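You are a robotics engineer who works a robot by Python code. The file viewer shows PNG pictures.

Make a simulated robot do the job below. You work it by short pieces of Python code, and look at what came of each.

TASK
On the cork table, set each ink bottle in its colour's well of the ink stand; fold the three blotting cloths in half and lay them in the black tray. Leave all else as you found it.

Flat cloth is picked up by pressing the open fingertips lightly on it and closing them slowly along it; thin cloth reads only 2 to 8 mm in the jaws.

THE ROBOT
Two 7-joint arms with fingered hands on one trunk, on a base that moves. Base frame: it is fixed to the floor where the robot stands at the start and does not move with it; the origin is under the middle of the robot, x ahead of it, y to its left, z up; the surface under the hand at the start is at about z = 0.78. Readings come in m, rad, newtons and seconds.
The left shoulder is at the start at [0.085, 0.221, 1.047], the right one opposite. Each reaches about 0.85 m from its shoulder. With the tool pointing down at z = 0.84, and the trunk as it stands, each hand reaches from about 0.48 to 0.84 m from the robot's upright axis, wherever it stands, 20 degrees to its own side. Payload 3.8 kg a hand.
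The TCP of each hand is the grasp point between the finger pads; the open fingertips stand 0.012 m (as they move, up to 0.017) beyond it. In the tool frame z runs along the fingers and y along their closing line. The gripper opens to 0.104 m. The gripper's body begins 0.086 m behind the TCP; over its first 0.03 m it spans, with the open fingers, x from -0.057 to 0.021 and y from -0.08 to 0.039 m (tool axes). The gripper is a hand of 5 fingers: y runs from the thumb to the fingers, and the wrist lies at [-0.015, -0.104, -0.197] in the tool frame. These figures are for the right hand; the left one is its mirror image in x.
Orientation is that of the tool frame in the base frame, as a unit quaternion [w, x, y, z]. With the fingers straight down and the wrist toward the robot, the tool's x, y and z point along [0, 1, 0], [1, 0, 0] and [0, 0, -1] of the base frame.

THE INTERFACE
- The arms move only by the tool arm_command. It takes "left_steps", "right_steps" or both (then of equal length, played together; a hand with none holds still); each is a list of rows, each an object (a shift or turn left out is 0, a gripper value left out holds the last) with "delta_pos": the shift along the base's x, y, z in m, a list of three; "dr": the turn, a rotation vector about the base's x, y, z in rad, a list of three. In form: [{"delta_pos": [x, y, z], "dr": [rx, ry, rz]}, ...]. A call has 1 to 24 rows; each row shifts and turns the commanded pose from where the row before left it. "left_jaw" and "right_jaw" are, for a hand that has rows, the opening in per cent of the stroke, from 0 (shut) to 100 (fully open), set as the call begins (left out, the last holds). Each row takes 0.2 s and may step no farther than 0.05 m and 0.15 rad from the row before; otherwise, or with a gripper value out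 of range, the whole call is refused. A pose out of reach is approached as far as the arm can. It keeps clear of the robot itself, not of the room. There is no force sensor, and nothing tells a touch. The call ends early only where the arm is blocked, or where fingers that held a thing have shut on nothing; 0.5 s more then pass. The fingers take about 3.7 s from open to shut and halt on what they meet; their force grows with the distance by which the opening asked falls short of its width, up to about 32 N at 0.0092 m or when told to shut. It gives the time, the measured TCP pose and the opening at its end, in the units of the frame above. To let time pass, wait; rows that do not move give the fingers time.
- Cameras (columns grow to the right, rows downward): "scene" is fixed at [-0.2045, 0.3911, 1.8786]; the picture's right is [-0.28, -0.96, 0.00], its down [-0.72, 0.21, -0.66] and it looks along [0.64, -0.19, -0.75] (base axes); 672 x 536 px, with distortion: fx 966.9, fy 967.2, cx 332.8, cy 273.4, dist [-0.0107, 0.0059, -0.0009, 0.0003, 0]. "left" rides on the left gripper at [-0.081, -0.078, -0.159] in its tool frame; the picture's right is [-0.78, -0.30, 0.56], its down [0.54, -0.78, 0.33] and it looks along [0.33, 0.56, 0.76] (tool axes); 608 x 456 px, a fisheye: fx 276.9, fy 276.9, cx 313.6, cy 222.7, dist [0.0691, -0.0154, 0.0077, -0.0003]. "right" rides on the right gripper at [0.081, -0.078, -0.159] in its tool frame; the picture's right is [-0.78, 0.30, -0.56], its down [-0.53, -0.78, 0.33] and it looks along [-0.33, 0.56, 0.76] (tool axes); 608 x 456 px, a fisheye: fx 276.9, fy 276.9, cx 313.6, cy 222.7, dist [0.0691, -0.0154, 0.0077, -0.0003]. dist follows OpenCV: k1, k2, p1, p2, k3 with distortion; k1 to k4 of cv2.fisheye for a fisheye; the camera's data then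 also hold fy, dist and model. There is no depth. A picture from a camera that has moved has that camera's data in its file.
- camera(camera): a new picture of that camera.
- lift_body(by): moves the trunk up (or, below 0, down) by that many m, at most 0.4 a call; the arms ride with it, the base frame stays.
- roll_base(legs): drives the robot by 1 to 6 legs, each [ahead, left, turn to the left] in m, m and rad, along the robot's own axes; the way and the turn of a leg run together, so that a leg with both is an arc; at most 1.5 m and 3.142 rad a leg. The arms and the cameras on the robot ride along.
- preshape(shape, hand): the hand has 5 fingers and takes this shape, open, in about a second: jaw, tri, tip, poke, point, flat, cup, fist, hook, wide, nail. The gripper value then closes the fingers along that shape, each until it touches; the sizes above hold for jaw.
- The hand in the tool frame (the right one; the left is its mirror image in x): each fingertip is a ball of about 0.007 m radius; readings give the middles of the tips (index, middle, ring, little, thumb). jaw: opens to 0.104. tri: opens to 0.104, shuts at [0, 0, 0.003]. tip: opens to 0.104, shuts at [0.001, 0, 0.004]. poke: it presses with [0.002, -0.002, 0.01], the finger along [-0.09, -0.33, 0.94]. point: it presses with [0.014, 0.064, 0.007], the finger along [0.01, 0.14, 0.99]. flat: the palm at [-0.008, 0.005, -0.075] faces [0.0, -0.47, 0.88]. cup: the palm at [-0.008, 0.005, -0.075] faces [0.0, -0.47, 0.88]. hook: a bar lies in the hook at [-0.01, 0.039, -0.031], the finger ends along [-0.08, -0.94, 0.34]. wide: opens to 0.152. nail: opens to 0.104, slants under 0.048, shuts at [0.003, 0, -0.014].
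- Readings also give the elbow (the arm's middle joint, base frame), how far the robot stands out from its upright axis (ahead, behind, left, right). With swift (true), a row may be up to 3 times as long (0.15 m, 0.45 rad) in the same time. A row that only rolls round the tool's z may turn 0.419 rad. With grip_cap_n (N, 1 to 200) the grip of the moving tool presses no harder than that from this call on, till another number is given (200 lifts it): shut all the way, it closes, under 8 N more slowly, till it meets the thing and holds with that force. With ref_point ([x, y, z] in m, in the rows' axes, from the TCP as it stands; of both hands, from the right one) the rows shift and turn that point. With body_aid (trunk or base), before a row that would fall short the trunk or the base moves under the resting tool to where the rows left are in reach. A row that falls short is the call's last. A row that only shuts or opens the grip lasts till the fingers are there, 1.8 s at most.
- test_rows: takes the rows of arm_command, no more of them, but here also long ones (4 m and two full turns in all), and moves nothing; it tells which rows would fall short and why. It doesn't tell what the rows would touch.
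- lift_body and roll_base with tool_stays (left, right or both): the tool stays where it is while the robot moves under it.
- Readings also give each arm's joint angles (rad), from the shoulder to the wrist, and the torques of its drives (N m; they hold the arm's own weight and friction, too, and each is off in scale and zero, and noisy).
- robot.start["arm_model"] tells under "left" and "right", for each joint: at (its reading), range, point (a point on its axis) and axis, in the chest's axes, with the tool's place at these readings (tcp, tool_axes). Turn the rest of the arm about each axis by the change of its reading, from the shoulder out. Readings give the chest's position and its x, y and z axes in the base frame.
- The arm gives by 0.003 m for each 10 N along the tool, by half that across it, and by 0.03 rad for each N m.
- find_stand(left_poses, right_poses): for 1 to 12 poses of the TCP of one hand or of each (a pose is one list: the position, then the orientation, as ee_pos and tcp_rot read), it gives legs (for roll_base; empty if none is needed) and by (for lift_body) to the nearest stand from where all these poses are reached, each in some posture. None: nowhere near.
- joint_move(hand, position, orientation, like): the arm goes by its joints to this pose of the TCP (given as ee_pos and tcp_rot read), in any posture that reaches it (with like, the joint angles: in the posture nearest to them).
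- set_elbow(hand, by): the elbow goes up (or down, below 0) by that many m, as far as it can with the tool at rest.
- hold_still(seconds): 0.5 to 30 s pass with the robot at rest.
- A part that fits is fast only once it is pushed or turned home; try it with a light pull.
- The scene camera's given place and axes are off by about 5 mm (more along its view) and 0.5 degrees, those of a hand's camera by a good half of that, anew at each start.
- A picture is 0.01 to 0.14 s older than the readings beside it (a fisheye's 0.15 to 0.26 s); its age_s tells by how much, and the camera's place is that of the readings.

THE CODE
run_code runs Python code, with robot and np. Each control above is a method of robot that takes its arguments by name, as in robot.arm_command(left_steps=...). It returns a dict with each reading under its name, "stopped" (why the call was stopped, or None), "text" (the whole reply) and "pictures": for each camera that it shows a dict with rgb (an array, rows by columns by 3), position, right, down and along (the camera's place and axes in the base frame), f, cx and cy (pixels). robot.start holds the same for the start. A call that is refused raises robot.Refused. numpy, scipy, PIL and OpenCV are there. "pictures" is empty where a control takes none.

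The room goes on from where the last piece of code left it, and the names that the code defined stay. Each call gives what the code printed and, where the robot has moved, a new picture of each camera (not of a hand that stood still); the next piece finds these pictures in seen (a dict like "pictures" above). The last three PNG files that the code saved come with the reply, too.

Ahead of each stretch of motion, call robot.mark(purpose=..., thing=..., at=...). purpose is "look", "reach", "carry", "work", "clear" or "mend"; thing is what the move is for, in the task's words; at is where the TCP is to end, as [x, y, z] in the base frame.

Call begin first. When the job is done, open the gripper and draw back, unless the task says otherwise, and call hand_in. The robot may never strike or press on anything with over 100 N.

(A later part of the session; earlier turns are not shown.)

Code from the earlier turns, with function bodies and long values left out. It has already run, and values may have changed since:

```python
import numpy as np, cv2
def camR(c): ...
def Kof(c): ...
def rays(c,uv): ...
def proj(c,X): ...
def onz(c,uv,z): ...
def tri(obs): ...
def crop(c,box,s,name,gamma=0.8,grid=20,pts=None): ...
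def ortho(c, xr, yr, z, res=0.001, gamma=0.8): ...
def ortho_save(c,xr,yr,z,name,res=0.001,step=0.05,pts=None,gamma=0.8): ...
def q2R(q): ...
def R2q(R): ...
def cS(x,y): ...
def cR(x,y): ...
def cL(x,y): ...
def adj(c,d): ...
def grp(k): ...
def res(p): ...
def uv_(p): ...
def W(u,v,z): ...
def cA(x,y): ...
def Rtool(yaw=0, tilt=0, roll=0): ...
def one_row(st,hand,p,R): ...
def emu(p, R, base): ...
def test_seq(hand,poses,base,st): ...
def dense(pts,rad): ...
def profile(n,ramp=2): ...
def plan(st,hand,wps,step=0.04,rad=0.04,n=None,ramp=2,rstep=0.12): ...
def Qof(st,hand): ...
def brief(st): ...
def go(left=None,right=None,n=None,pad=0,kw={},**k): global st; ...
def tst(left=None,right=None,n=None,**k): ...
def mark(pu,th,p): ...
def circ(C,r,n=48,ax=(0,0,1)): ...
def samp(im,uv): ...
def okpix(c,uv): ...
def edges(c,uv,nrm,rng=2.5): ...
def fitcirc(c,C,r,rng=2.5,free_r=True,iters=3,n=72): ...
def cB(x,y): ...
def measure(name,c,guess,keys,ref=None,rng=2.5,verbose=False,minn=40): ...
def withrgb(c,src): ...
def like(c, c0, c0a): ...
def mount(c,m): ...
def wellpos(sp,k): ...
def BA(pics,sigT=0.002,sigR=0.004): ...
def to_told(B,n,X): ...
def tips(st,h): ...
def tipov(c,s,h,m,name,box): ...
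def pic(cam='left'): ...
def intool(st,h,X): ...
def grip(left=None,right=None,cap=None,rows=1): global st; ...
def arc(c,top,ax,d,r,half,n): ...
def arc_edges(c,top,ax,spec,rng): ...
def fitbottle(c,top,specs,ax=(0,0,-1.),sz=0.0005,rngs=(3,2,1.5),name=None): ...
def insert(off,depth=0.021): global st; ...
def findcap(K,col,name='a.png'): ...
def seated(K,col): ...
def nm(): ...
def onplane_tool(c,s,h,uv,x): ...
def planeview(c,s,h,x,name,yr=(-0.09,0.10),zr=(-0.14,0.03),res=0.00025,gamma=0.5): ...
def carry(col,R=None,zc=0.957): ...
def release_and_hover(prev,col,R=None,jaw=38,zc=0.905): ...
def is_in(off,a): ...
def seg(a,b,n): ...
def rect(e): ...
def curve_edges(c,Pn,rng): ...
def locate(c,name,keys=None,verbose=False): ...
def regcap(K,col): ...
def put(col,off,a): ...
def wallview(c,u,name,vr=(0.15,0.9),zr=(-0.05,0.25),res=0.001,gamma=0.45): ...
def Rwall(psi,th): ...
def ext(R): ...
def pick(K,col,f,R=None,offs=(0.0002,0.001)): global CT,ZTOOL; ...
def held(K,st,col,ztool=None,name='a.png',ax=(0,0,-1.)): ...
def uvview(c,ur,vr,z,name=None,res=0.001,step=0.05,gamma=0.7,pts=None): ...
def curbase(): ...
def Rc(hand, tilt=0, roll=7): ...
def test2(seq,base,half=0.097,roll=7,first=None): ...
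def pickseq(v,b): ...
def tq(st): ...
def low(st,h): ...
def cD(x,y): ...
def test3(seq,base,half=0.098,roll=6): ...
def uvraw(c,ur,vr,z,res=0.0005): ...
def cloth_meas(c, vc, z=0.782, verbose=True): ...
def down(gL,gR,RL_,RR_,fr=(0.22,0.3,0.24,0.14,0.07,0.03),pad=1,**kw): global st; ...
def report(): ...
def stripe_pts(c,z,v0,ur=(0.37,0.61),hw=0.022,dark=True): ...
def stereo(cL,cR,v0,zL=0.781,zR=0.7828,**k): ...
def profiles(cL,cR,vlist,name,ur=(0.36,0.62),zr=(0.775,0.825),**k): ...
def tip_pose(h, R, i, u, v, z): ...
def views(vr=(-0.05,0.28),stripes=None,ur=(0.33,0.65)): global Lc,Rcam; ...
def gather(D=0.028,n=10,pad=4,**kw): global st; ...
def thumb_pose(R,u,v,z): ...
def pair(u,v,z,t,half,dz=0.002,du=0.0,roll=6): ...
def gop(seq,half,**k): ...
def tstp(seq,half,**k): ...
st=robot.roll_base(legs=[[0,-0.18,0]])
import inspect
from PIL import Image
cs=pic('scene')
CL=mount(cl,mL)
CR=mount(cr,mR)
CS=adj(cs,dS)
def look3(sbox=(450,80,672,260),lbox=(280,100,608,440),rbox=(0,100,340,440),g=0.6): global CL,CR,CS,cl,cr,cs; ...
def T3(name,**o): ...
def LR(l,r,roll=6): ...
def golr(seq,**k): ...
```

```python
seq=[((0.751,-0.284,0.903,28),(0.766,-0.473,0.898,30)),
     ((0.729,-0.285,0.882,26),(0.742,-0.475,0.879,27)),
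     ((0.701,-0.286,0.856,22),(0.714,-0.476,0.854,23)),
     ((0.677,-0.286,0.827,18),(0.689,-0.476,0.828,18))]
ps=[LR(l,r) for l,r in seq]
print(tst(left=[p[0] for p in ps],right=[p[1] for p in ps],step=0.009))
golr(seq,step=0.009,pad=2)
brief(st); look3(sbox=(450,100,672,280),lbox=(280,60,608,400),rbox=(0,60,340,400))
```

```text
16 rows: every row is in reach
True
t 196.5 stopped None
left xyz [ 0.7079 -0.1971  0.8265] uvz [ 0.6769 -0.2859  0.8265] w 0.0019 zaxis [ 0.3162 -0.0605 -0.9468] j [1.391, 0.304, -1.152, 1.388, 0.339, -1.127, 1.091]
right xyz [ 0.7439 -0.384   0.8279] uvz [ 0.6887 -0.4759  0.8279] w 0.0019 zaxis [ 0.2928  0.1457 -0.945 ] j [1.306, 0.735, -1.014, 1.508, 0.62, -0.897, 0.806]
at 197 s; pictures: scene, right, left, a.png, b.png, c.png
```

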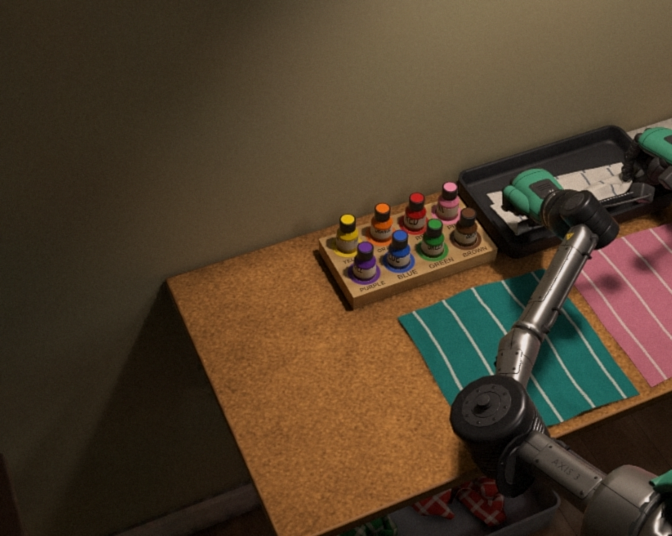

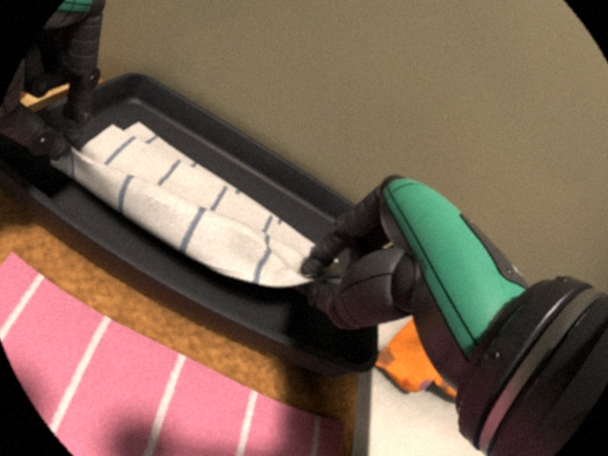

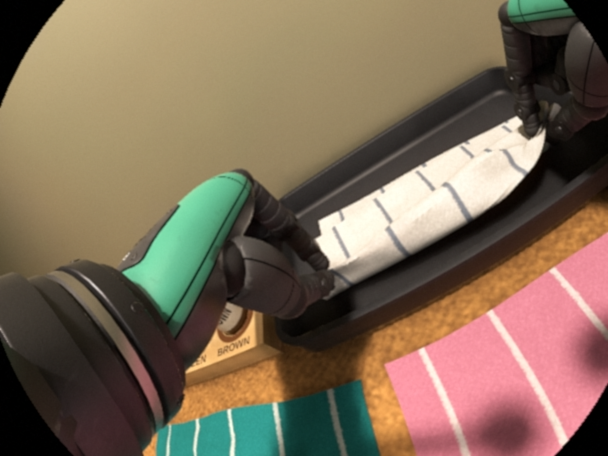

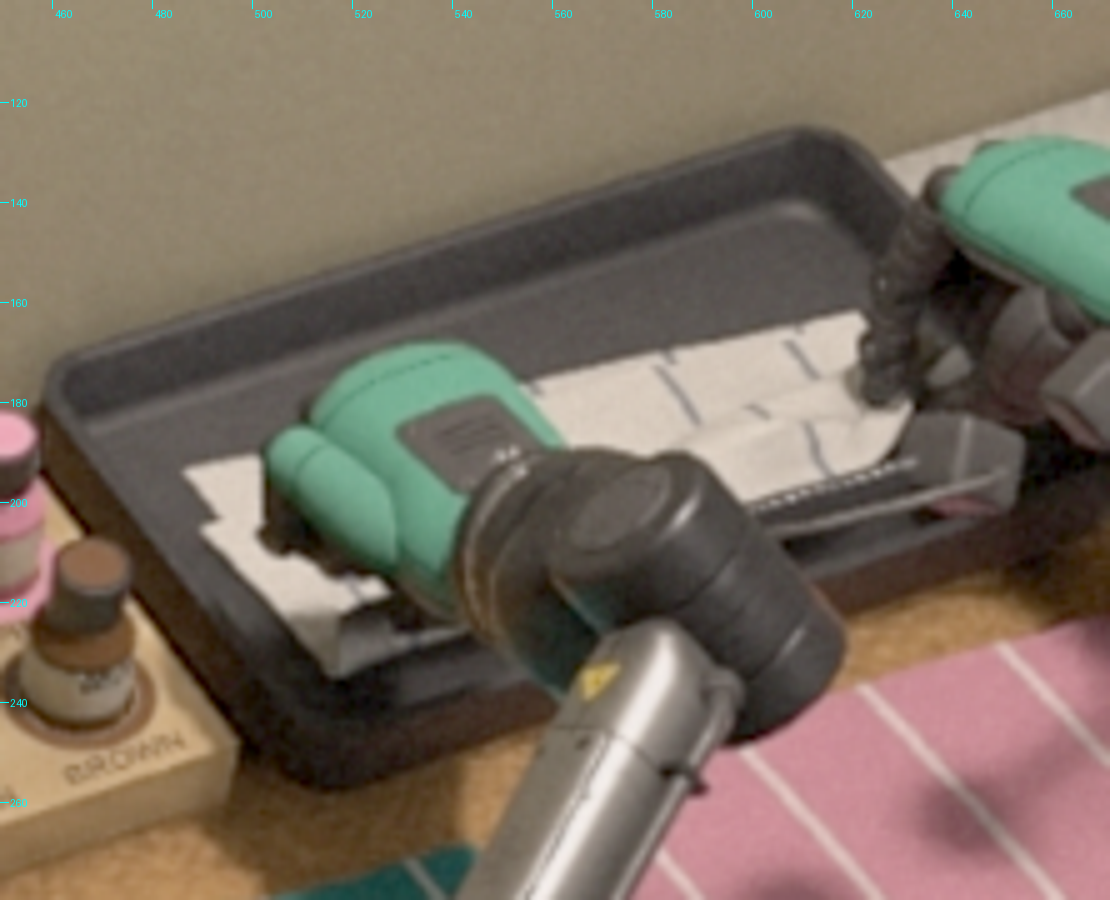

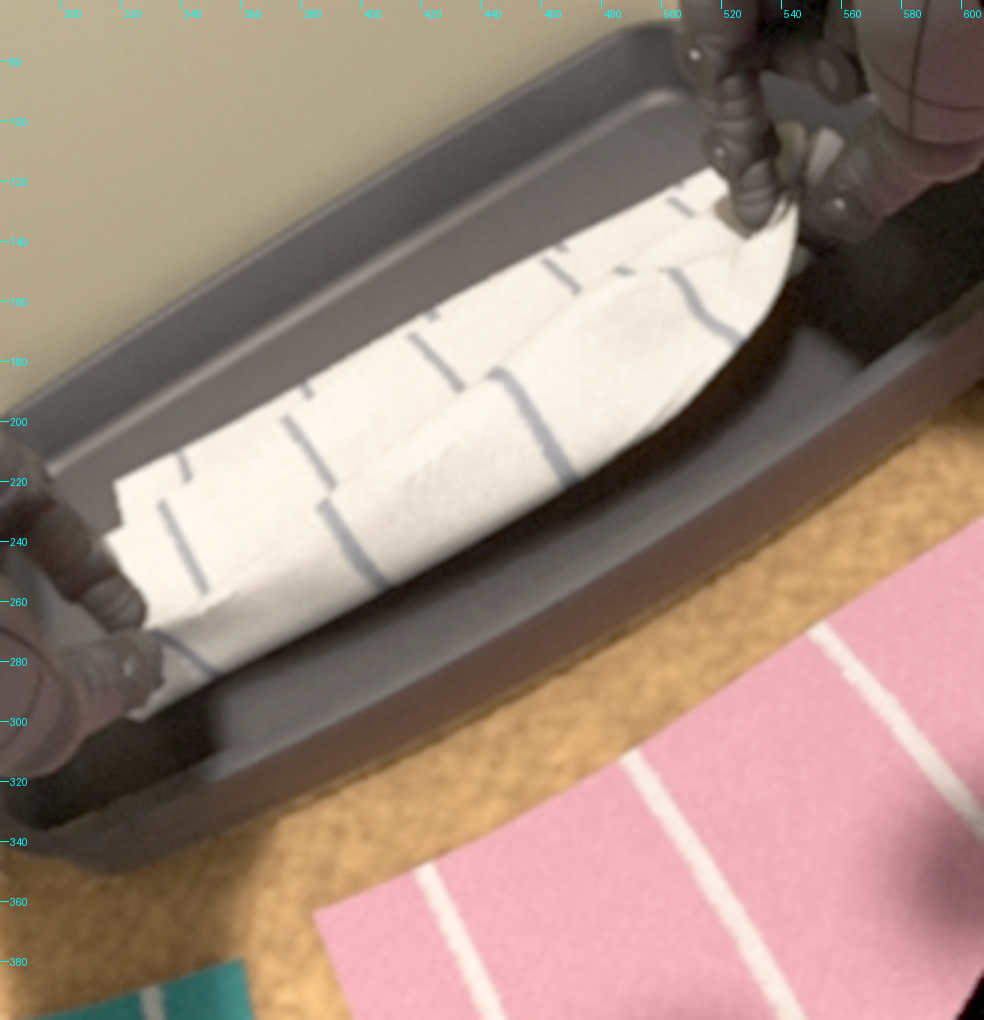

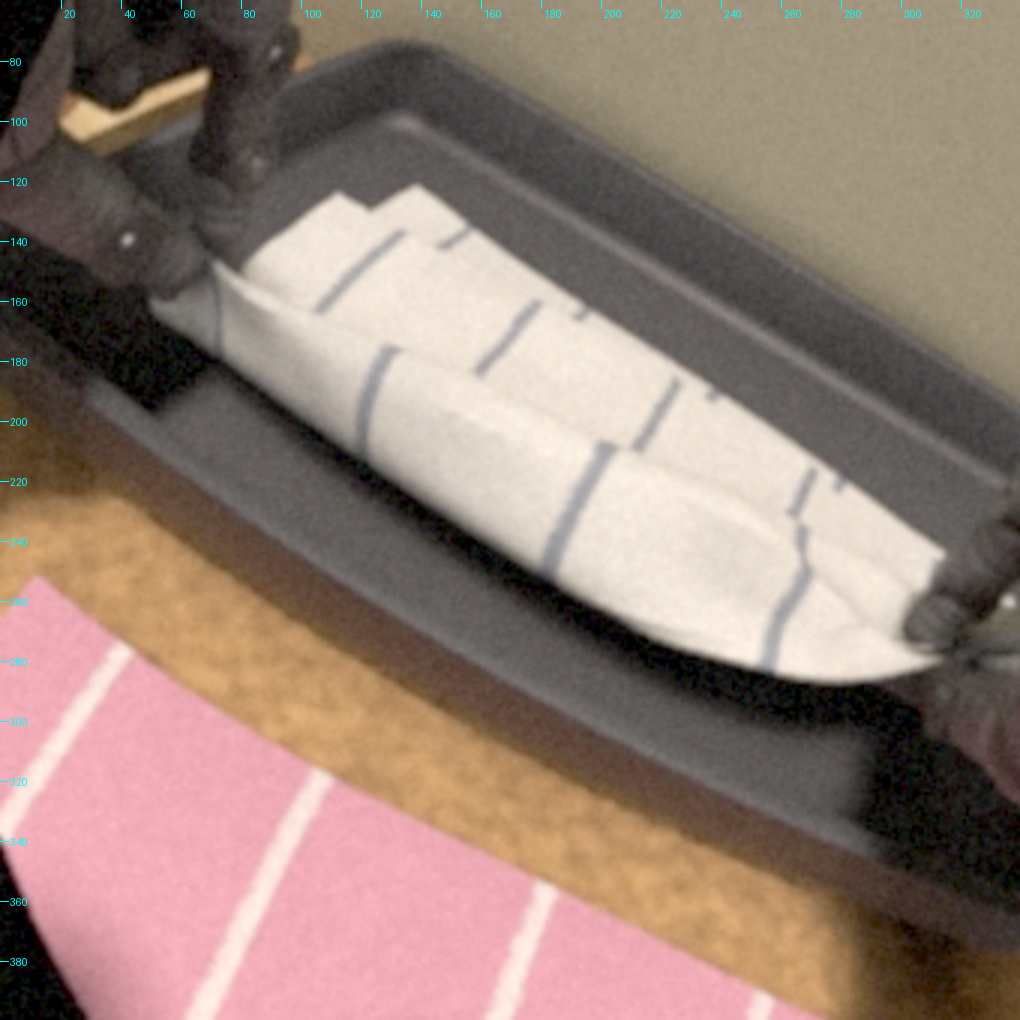

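```python
a=uvview(CL,(0.62,0.84),(-0.57,-0.21),0.785,res=0.0005)
b=uvview(CR,(0.62,0.84),(-0.57,-0.21),0.785,res=0.0005)
c=uvview(CS,(0.62,0.84),(-0.57,-0.21),0.785,res=0.0005)
print(type(a))
def stack(ims,name):
    ims=[np.asarray(i) for i in ims]
    Image.fromarray(np.vstack(ims)).save(name)
stack([a,b,c],'a.png')
```

```text
<class 'PIL.Image.Image'>
at 197 s; pictures: a.png
```

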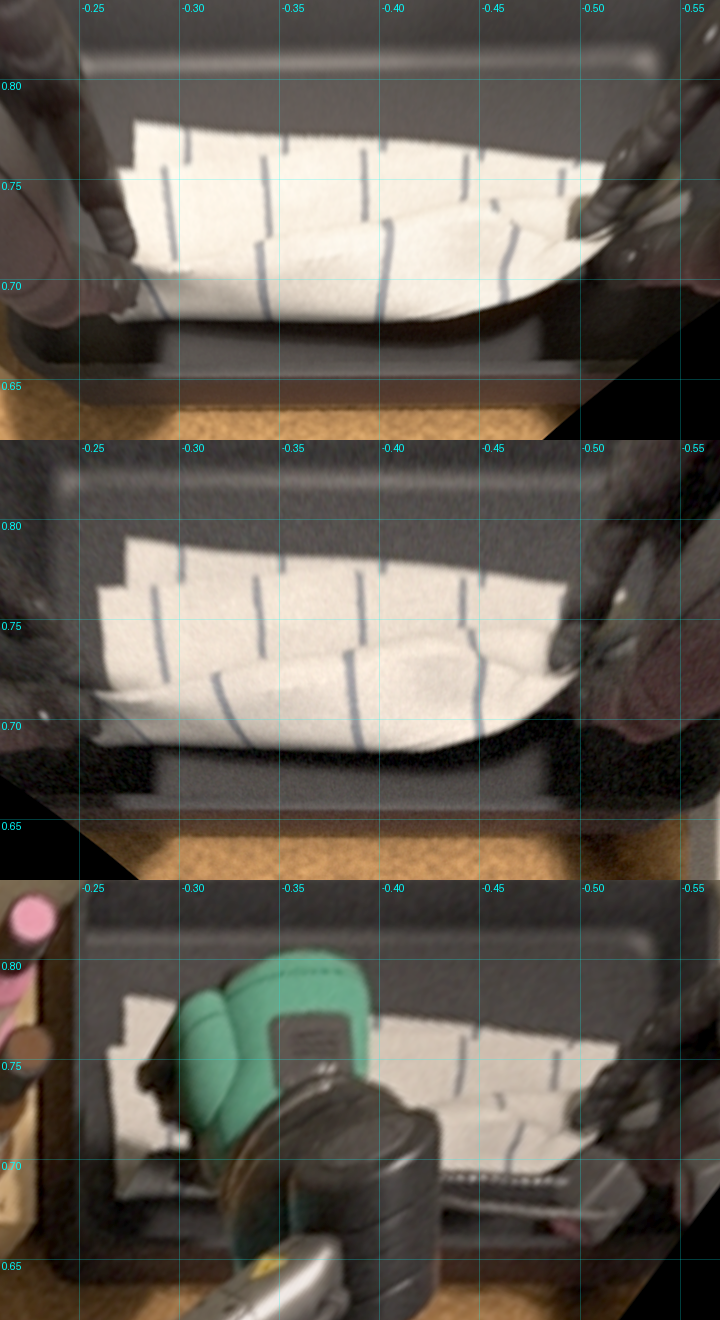

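```python
mark('clear','white blotting cloth',W(0.672,-0.286,0.825))
ps=[LR((0.674,-0.286,0.824,14),(0.685,-0.476,0.825,14))]
go(left=[ps[0][0]],right=[ps[0][1]],n=4,pad=2,kw=dict(left_jaw=26,right_jaw=26,grip_cap_n=200))
brief(st); look3(sbox=(450,100,672,280),lbox=(280,60,608,400),rbox=(0,60,340,400))
```

```text
t 197.9 stopped None
left xyz [ 0.7049 -0.1982  0.8239] uvz [ 0.6738 -0.2866  0.8239] w 0.0274 zaxis [ 0.2503 -0.0794 -0.9649] j [1.405, 0.286, -1.131, 1.349, 0.419, -1.154, 1.045]
right xyz [ 0.7405 -0.3846  0.8248] uvz [ 0.6853 -0.4761  0.8248] w 0.0292 zaxis [ 0.2267  0.1312 -0.9651] j [1.333, 0.716, -1.018, 1.473, 0.693, -0.958, 0.756]
at 198 s; pictures: scene, right, left, a.png, b.png, c.png
```

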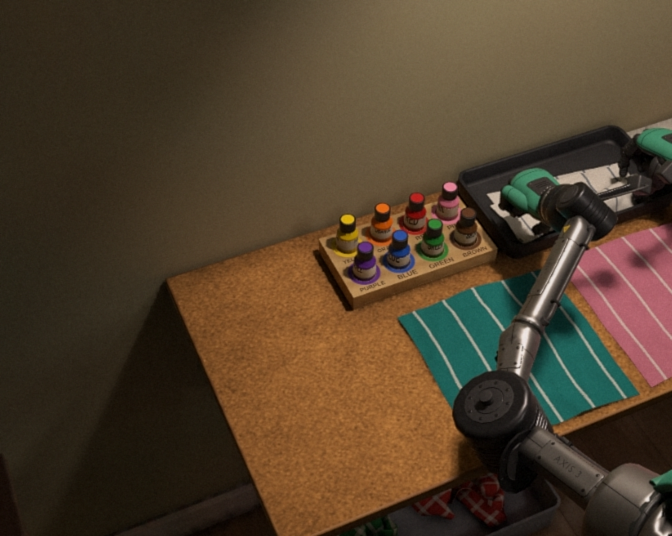

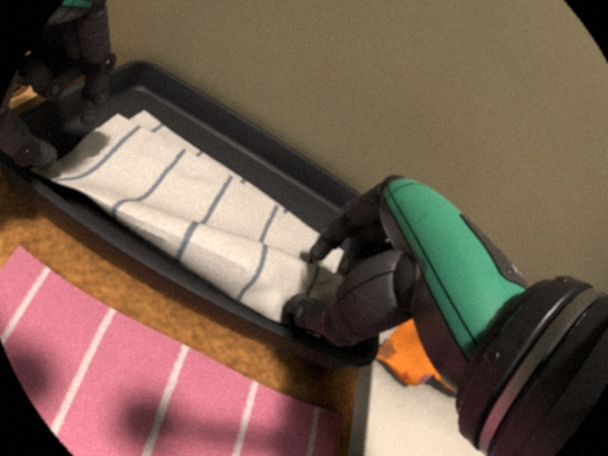

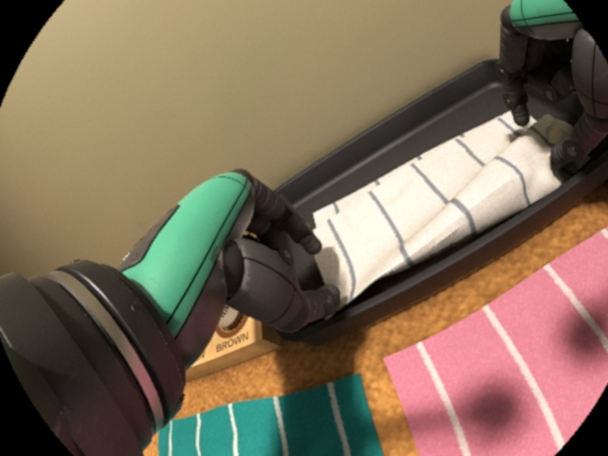

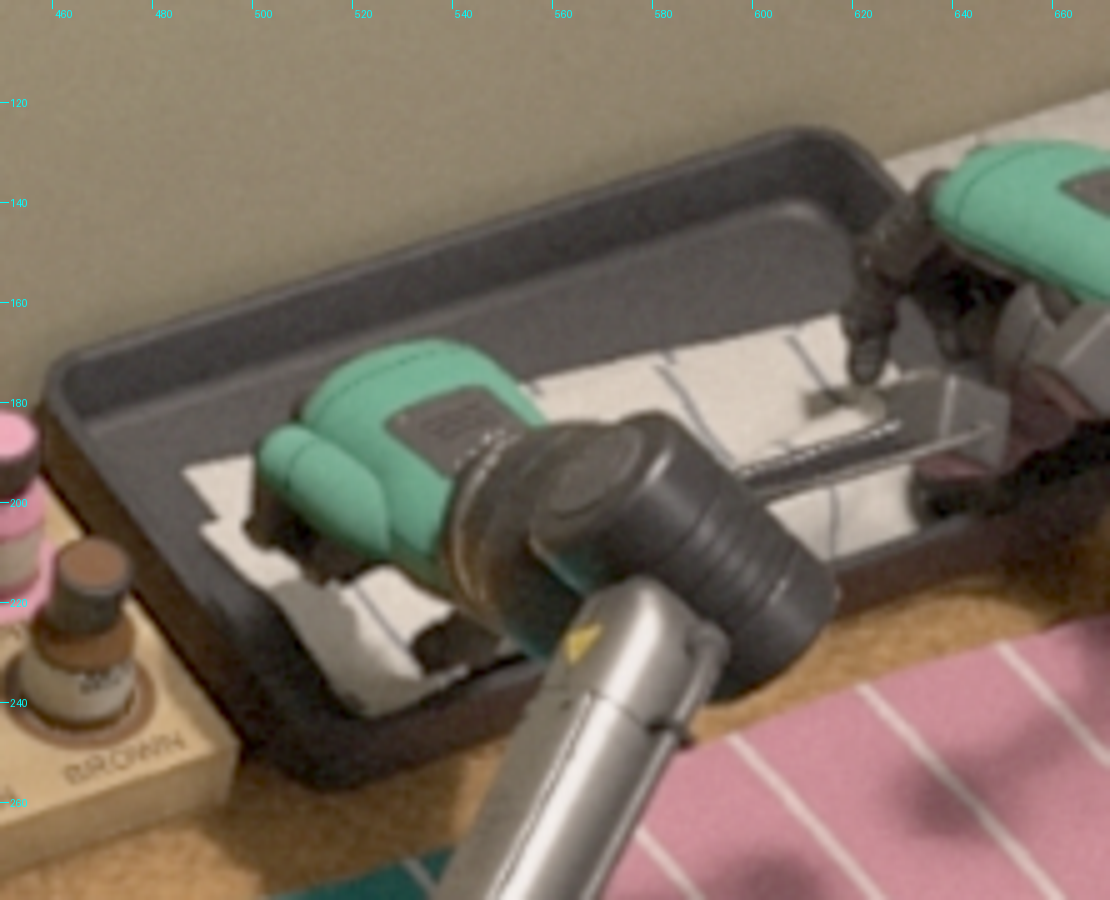

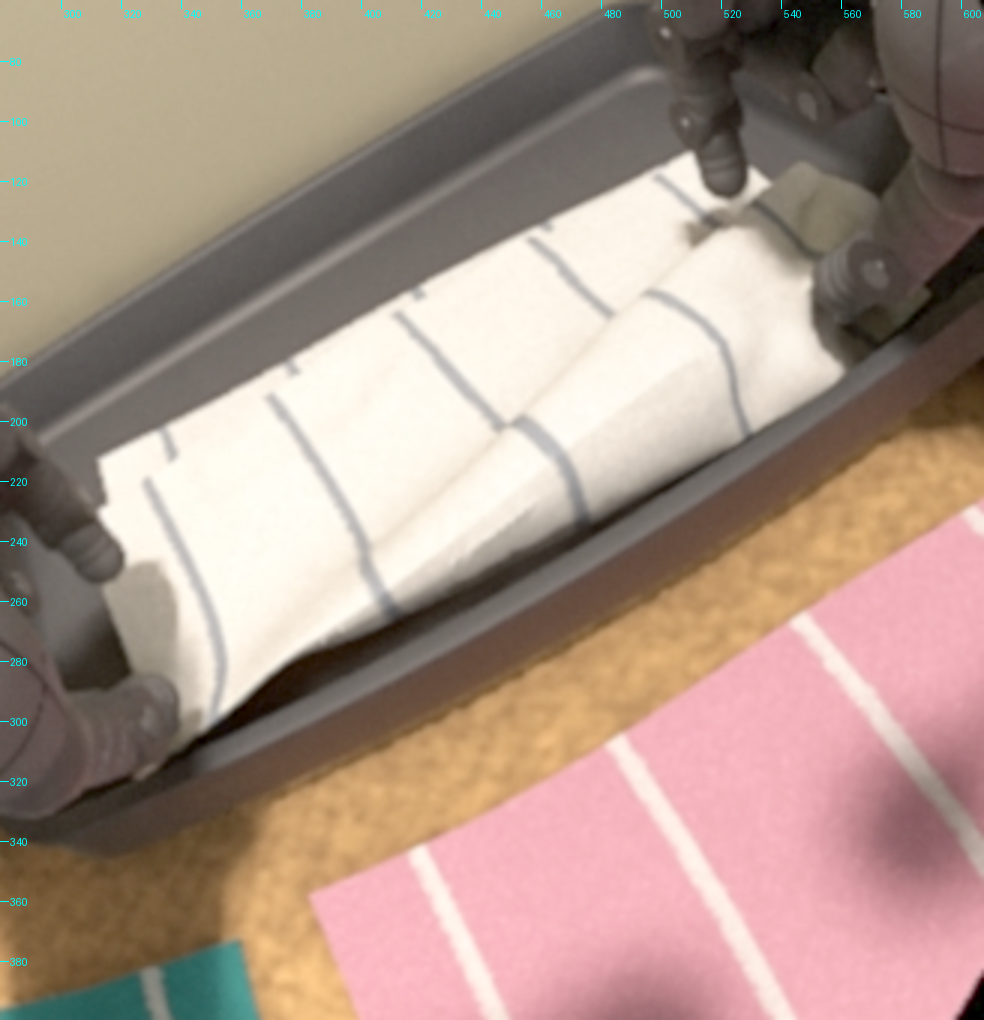

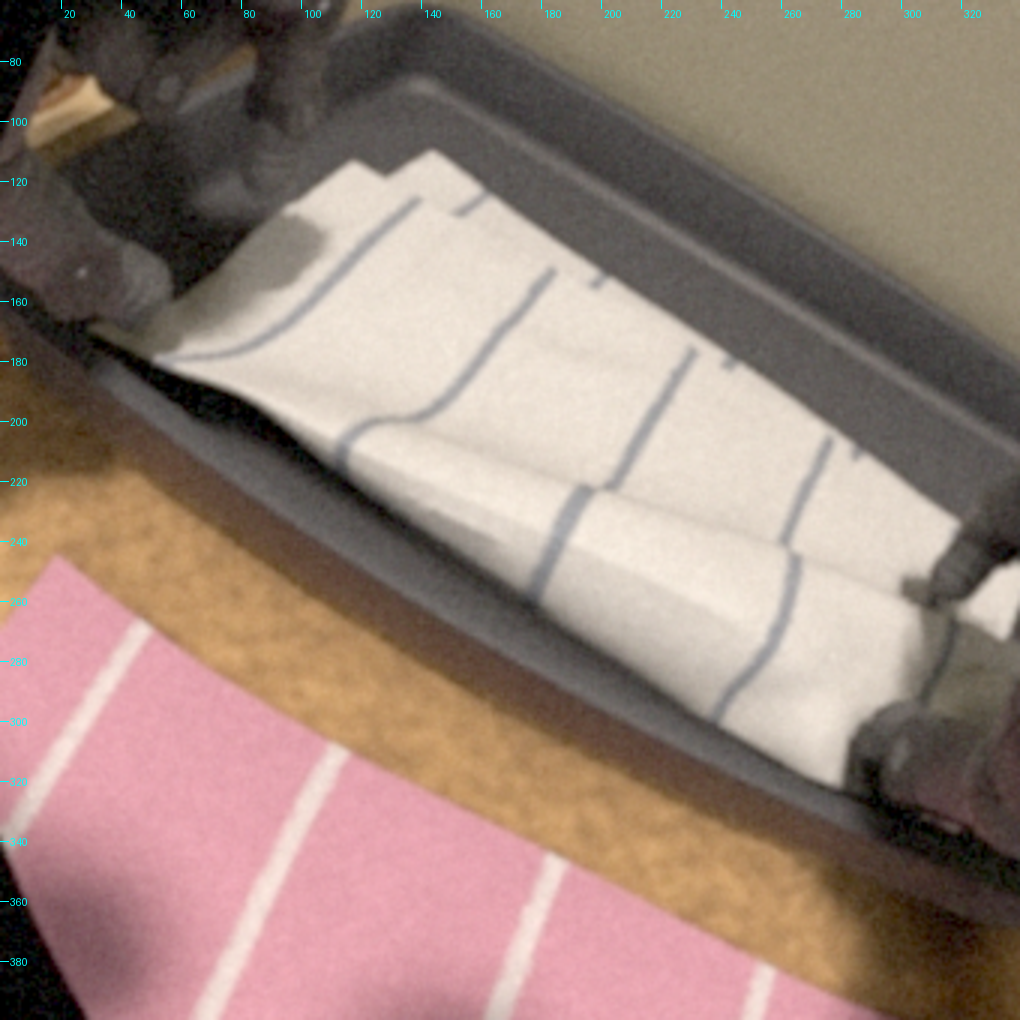

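```python
def curve(c,pts):
    pts=np.array(pts,float); d=np.r_[0,np.cumsum(np.linalg.norm(np.diff(pts,axis=0),axis=1))]
    s=np.linspace(0,d[-1],150); return np.c_[np.interp(s,d,pts[:,0]),np.interp(s,d,pts[:,1])]
def Lp(pts,o=(280,60),s=3): return [(o[0]+x/s,o[1]+y/s) for x,y in pts]
def Rp(pts,o=(0,60),s=3): return [(o[0]+x/s,o[1]+y/s) for x,y in pts]
for nm_,l,r in [('s1 end',(147,480),(420,198)),('s2 end',(270,395),(555,270)),('s3 end',(397,313),(695,350)),('s4 end',(530,238),(830,437)),
              ('s3 crest',(520,420),(590,487)),('s4 crest',(660,292),(797,558)),('s5 crest',(755,202),(952,625)),('s3 near',(585,520),(537,600)),('s4 near',(748,435),(718,720)),('s2 near',(400,615),(343,472)),('s1 near',(210,722),(155,358))]:
    T3(nm_,l=Lp([l])[0],r=Rp([r])[0])
a=uvview(CL,(0.62,0.84),(-0.57,-0.21),0.787,res=0.0005)
b=uvview(CR,(0.62,0.84),(-0.57,-0.21),0.787,res=0.0005)
stack([a,b],'a.png')
print(np.round(uv_(tips(st,'left')),4)); print(np.round(uv_(tips(st,'right')),4))
```

```text
s1 end [[ 0.7526 -0.295   0.7925]] [0.0046 0.0046]
s2 end [[ 0.7567 -0.3429  0.7929]] [0.0042 0.0042]
s3 end [[ 0.7599 -0.3913  0.7922]] [0.0038 0.0038]
s4 end [[ 0.7533 -0.4392  0.7964]] [0.0037 0.0037]
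s3 crest [[ 0.6808 -0.3924  0.8134]] [0.0037 0.0037]
s4 crest [[ 0.6889 -0.44    0.8176]] [0.0039 0.0039]
s5 crest [[ 0.7022 -0.4854  0.8104]] [0.0024 0.0024]
s3 near [[ 0.6598 -0.3943  0.7957]] [0.0041 0.0041]
s4 near [[ 0.6598 -0.4431  0.7877]] [0.0034 0.0034]
s2 near [[ 0.6567 -0.3455  0.8047]] [0.0041 0.0041]
s1 near [[ 0.6508 -0.2973  0.8105]] [0.0039 0.0039]
[[ 0.6944 -0.2874  0.8247]
 [ 0.6589 -0.2718  0.8671]
 [ 0.6548 -0.2552  0.8737]
 [ 0.6524 -0.2432  0.8783]
 [ 0.6532 -0.2867  0.8162]]
[[ 0.7061 -0.4754  0.8256]
 [ 0.6701 -0.4899  0.8691]
 [ 0.6652 -0.5064  0.8742]
 [ 0.6631 -0.5198  0.8802]
 [ 0.6641 -0.4756  0.8162]]
at 198 s; pictures: a.png
```

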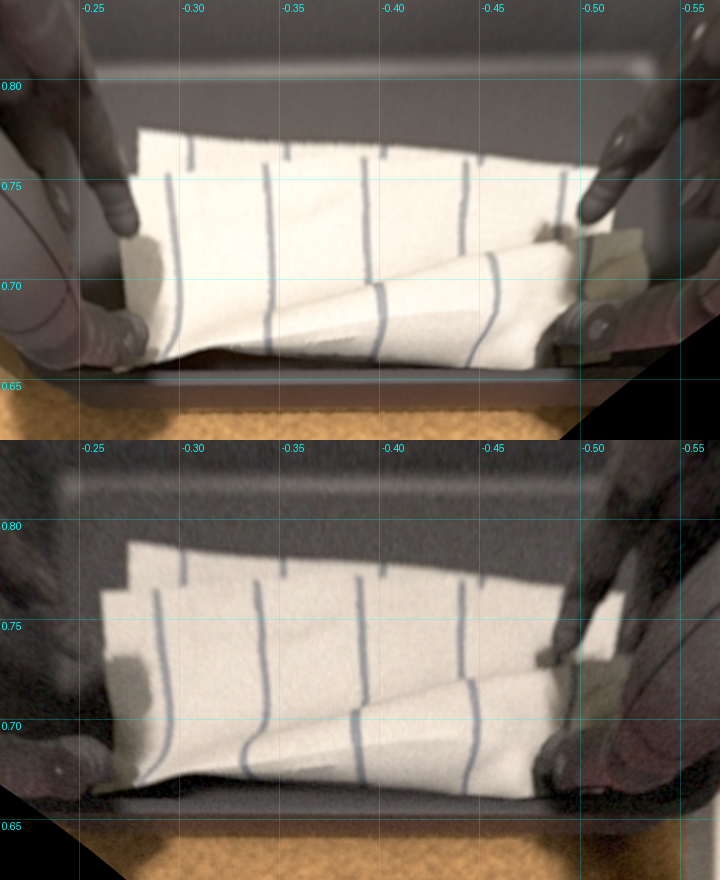

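```python
seq=[((0.682,-0.287,0.842,11),(0.692,-0.477,0.845,11)),
     ((0.722,-0.29,0.836,4),(0.728,-0.48,0.84,4)),
     ((0.735,-0.291,0.812,0),(0.737,-0.481,0.814,0)),
     ((0.735,-0.291,0.803,0),(0.737,-0.481,0.805,0))]
ps=[LR(l,r) for l,r in seq]
ok=tst(left=[p[0] for p in ps],right=[p[1] for p in ps],step=0.02)
ps2=[LR((0.76,-0.291,0.795,0),(0.756,-0.481,0.797,0))]
ok2=tst(left=[p[0] for p in ps+ps2],right=[p[1] for p in ps+ps2],step=0.02)
print(ok,ok2)
```

```text
7 rows: every row is in reach
8 rows: left hand would fall short: row 6, 7, 8 (row 6: the arm is stretched; short by 0.008 m and 0.0 rad; the last pose is in reach with the trunk moved by -0.05 m; with body_aid the robot looks for a place from which the rows are in reach)
True False
at 198 s; pictures: scene
```

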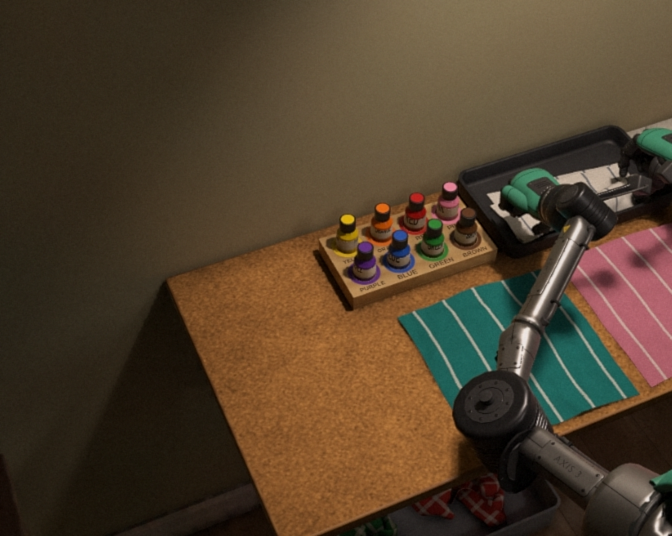

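```python
for T in (8,10,12):
    seq=[((0.682,-0.287,0.842,13),(0.692,-0.477,0.845,13)),
     ((0.722,-0.29,0.836,T),(0.728,-0.48,0.84,T)),
     ((0.735,-0.291,0.812,T),(0.737,-0.481,0.814,T)),
     ((0.735,-0.291,0.803,T),(0.737,-0.481,0.805,T))]
    ps=[LR(l,r) for l,r in seq]
    ps2=[LR((0.775,-0.291,0.795,T),(0.77,-0.481,0.797,T))]
    print(T,tst(left=[p[0] for p in ps+ps2],right=[p[1] for p in ps+ps2],step=0.02))
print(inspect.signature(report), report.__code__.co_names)
report()
```

```text
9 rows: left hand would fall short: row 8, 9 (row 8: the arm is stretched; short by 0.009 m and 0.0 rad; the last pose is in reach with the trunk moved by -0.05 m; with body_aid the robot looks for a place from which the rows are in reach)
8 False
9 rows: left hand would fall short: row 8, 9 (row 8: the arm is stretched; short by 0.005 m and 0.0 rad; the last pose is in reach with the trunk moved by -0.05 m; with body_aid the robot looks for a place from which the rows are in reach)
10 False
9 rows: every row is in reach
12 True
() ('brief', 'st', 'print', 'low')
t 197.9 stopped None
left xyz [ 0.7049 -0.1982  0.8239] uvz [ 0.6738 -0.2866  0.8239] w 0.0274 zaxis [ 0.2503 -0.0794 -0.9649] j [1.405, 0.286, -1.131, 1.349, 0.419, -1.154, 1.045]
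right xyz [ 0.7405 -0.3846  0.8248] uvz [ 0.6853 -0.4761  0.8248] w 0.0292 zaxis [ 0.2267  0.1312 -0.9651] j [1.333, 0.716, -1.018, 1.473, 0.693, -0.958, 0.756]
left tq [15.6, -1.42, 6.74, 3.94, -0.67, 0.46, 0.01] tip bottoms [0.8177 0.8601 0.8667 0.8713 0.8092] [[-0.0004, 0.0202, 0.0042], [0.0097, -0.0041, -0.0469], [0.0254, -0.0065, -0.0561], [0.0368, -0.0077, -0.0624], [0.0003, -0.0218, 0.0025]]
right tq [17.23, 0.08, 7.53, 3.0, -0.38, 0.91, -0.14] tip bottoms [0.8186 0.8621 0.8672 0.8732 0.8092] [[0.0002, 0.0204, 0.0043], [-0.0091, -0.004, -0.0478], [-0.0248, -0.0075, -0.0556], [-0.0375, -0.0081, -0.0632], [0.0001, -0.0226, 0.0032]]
at 198 s; pictures: scene
```

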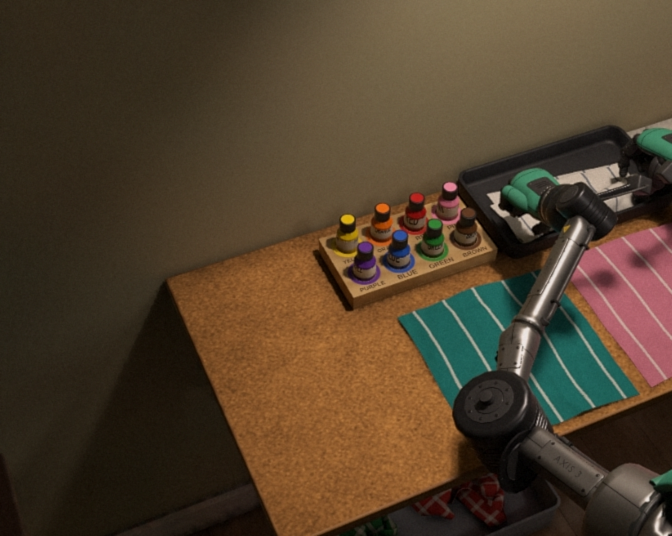

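```python
seq=[((0.682,-0.287,0.842,12),(0.692,-0.477,0.846,12)),
     ((0.712,-0.291,0.836,9),(0.728,-0.481,0.841,7)),
     ((0.722,-0.293,0.815,8),(0.739,-0.483,0.817,5)),
     ((0.722,-0.293,0.803,8),(0.739,-0.483,0.805,5))]
ps=[LR(l,r) for l,r in seq]
ps2=[LR((0.75,-0.293,0.793,8),(0.76,-0.483,0.795,5))]
if tst(left=[p[0] for p in ps+ps2],right=[p[1] for p in ps+ps2],step=0.02):
    mark('reach','white blotting cloth',W(0.722,-0.293,0.796))
    golr(seq,step=0.014,pad=1,kw=dict(left_jaw=3,right_jaw=3))
    report()
    golr([((0.722,-0.293,0.7955,8),(0.739,-0.483,0.7975,5))],n=3,pad=2)
    report()
    look3(sbox=(450,100,672,280),lbox=(280,60,608,400),rbox=(0,60,340,400))
```

```text
8 rows: every row is in reach
t 200.2 stopped None
left xyz [ 0.7537 -0.1977  0.8029] uvz [ 0.7223 -0.2924  0.8029] w 0.0007 zaxis [ 0.1518 -0.0811 -0.9851] j [1.491, 0.077, -1.093, 0.883, 0.538, -1.031, 0.843]
right xyz [ 0.7945 -0.3836  0.8053] uvz [ 0.739  -0.482   0.8053] w 0.0022 zaxis [ 0.0726  0.1166 -0.9905] j [1.477, 0.449, -1.009, 0.934, 0.888, -0.963, 0.433]
left tq [17.54, -0.94, 4.82, 4.78, -0.49, 0.48, 0.0] tip bottoms [0.7931 0.8406 0.8477 0.8521 0.7914] [[-0.0016, 0.0079, 0.0041], [0.0097, -0.0041, -0.0469], [0.0254, -0.0065, -0.0561], [0.036, -0.0074, -0.0617], [-0.0003, -0.009, 0.0033]]
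right tq [19.81, -0.85, 5.53, 4.21, -0.19, 0.89, -0.08] tip bottoms [0.7949 0.8434 0.8501 0.8547 0.7945] [[0.0009, 0.0088, 0.0043], [-0.0091, -0.0048, -0.0469], [-0.0248, -0.0075, -0.0556], [-0.0377, -0.0083, -0.0617], [0.0002, -0.0089, 0.0031]]
t 201.5 stopped None
left xyz [ 0.7525 -0.1985  0.7959] uvz [ 0.721  -0.293   0.7959] w 0.0007 zaxis [ 0.1493 -0.0867 -0.985 ] j [1.478, 0.072, -1.091, 0.873, 0.536, -1.016, 0.845]
right xyz [ 0.7943 -0.385   0.8015] uvz [ 0.7386 -0.4833  0.8015] w 0.0026 zaxis [ 0.0715  0.1178 -0.9905] j [1.471, 0.445, -1.005, 0.922, 0.885, -0.956, 0.433]
left tq [17.62, -1.42, 4.97, 4.79, -0.46, 0.5, 0.01] tip bottoms [0.7861 0.8335 0.8406 0.8449 0.7844] [[-0.0016, 0.0079, 0.0041], [0.0097, -0.0041, -0.0469], [0.0254, -0.0065, -0.0561], [0.036, -0.0074, -0.0617], [-0.0003, -0.009, 0.0033]]
right tq [15.31, -1.11, 3.32, 2.87, -0.11, 0.6, -0.32] tip bottoms [0.7911 0.8396 0.8463 0.8508 0.7907] [[0.0009, 0.0088, 0.0043], [-0.0091, -0.0048, -0.0469], [-0.0248, -0.0075, -0.0556], [-0.0377, -0.0083, -0.0617], [0.0002, -0.0089, 0.0031]]
at 202 s; pictures: scene, right, left, a.png, b.png, c.png
```

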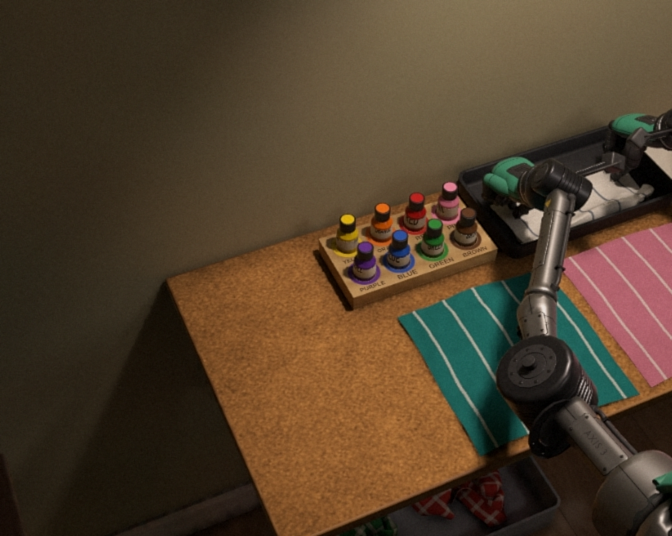

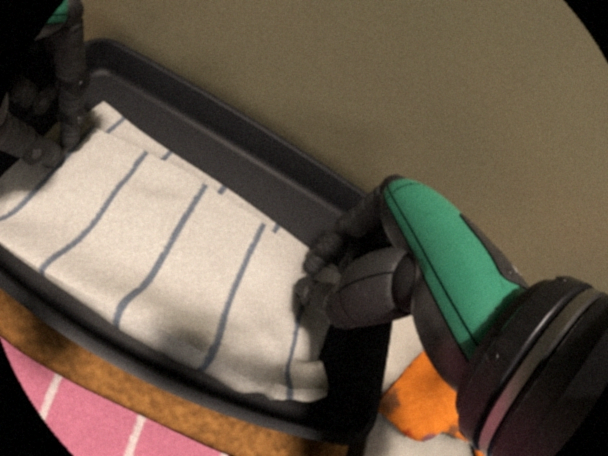

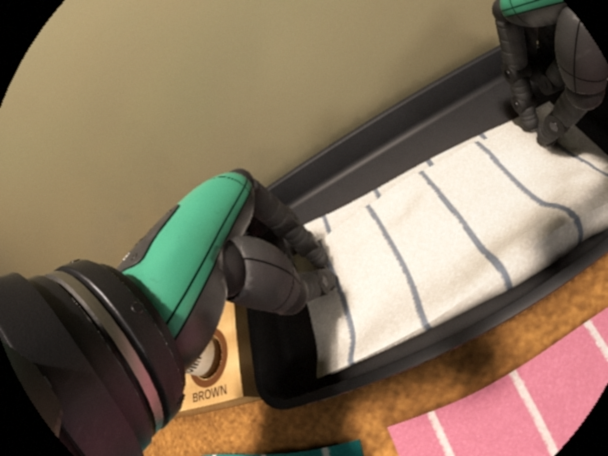

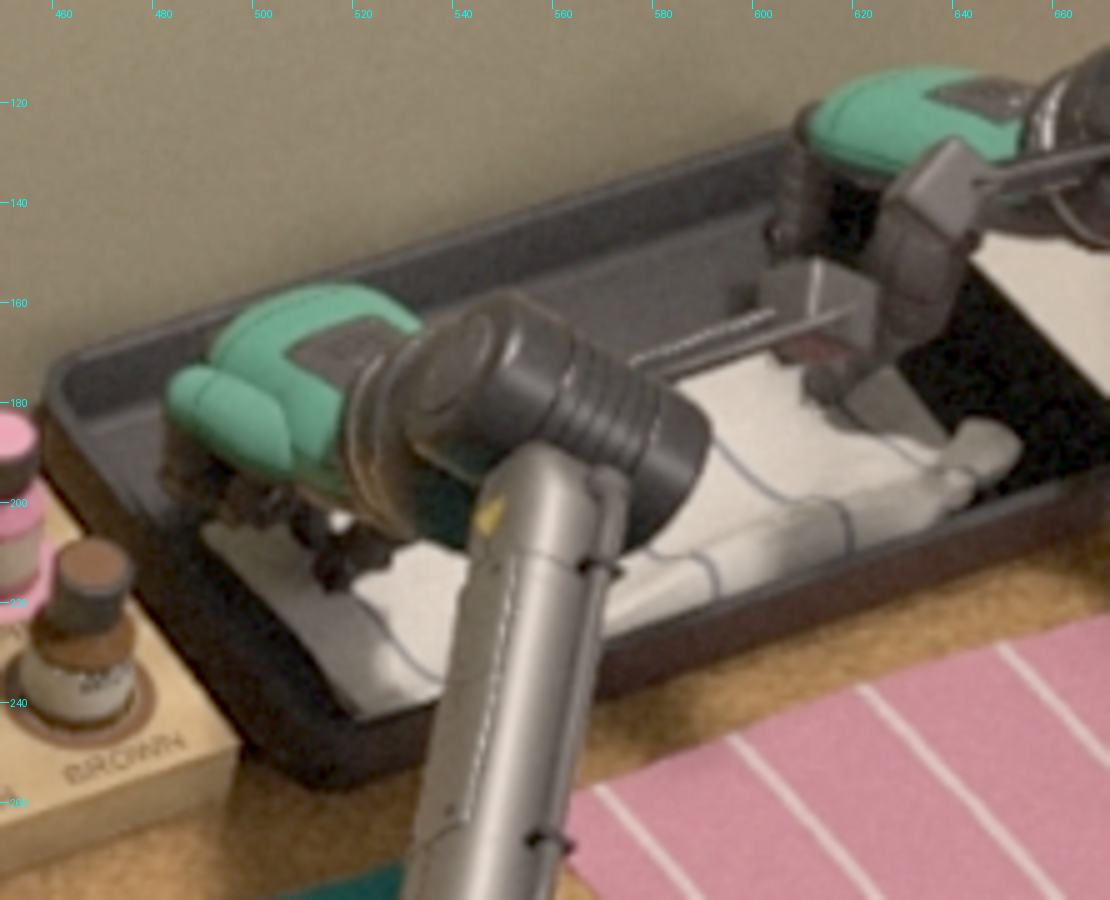

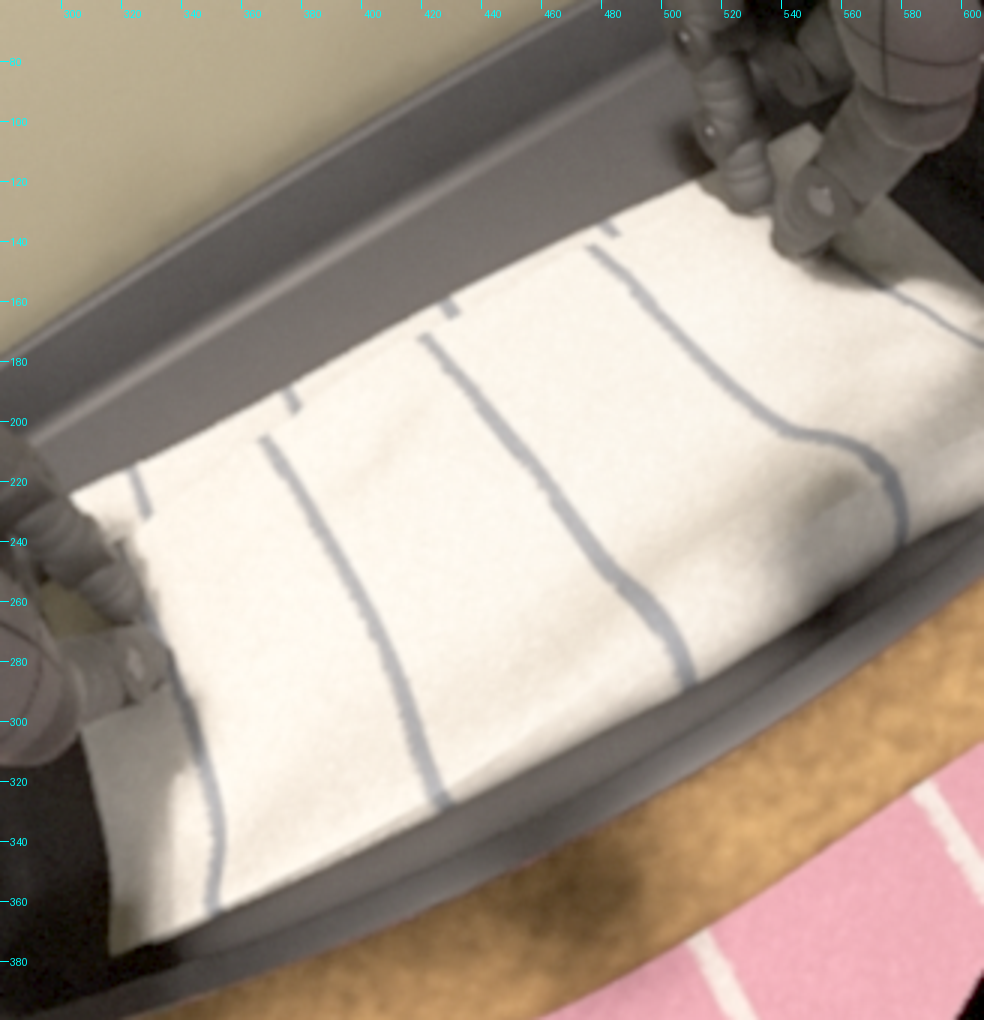

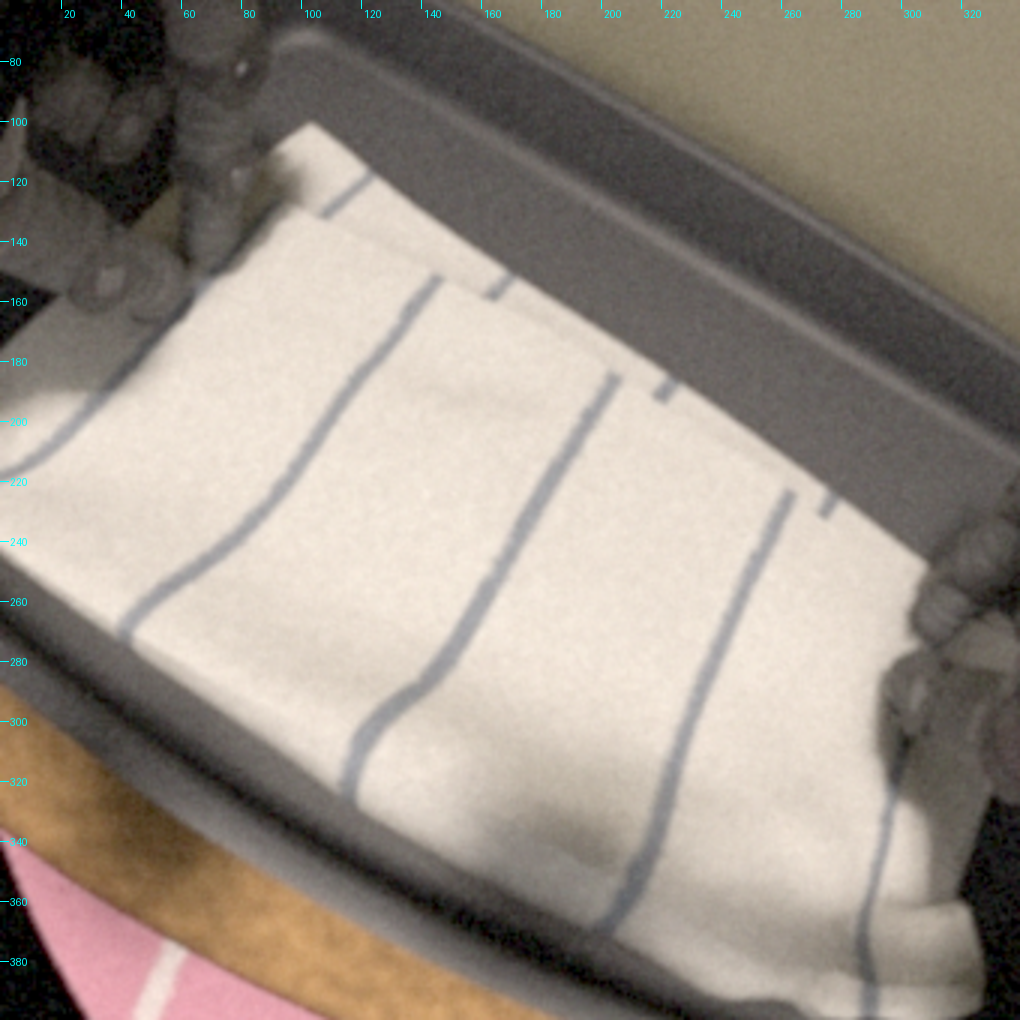

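```python
mark('work','white blotting cloth',W(0.746,-0.293,0.793))
zl=0.7955
for i in range(3):
    zl-=0.003
    go(left=[(W(0.722,-0.293,zl),Rc('left',8,6))],n=2,pad=1)
    z=uv_(st['left']['ee_pos'] if 'left' in st else st['left_ee_pos']).ravel()[2] if False else None
    report()
    break
print(st.keys())
```

```text
t 202.2 stopped None
left xyz [ 0.7537 -0.1981  0.7946] uvz [ 0.7222 -0.2928  0.7946] w 0.0007 zaxis [ 0.1491 -0.0902 -0.9847] j [1.477, 0.072, -1.089, 0.864, 0.543, -1.004, 0.831]
right xyz [ 0.7944 -0.3848  0.8016] uvz [ 0.7387 -0.4831  0.8016] w 0.0026 zaxis [ 0.0715  0.1178 -0.9905] j [1.471, 0.445, -1.005, 0.922, 0.885, -0.956, 0.433]
left tq [16.4, -2.05, 4.62, 3.9, -0.44, 0.46, -0.02] tip bottoms [0.7848 0.8322 0.8392 0.8435 0.7831] [[-0.0016, 0.0079, 0.0041], [0.0097, -0.0041, -0.0469], [0.0254, -0.0065, -0.0561], [0.036, -0.0074, -0.0617], [-0.0003, -0.009, 0.0033]]
right tq [15.75, -1.38, 3.78, 1.92, -0.17, 0.4, -0.13] tip bottoms [0.7912 0.8397 0.8464 0.8509 0.7908] [[0.0009, 0.0088, 0.0043], [-0.0091, -0.0048, -0.0469], [-0.0248, -0.0075, -0.0556], [-0.0377, -0.0083, -0.0617], [0.0002, -0.0089, 0.0031]]
dict_keys(['stopped', 'text', 't', 'left_ee_pos', 'left_tcp_rot', 'left_grip_width', 'left_shape', 'left_fingertips', 'left_joint angles', 'left_joint torques', 'left_elbow', 'right_ee_pos', 'right_tcp_rot', 'right_grip_width', 'right_shape', 'right_fingertips', 'right_joint angles', 'right_joint torques', 'right_elbow', "left joints allow a turn about the tool's z of", 'trunk travel left (down, up)', 'robot x, y, heading', 'stands out', 'chest position', 'chest axes', 'pictures'])
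at 202 s; pictures: scene
```

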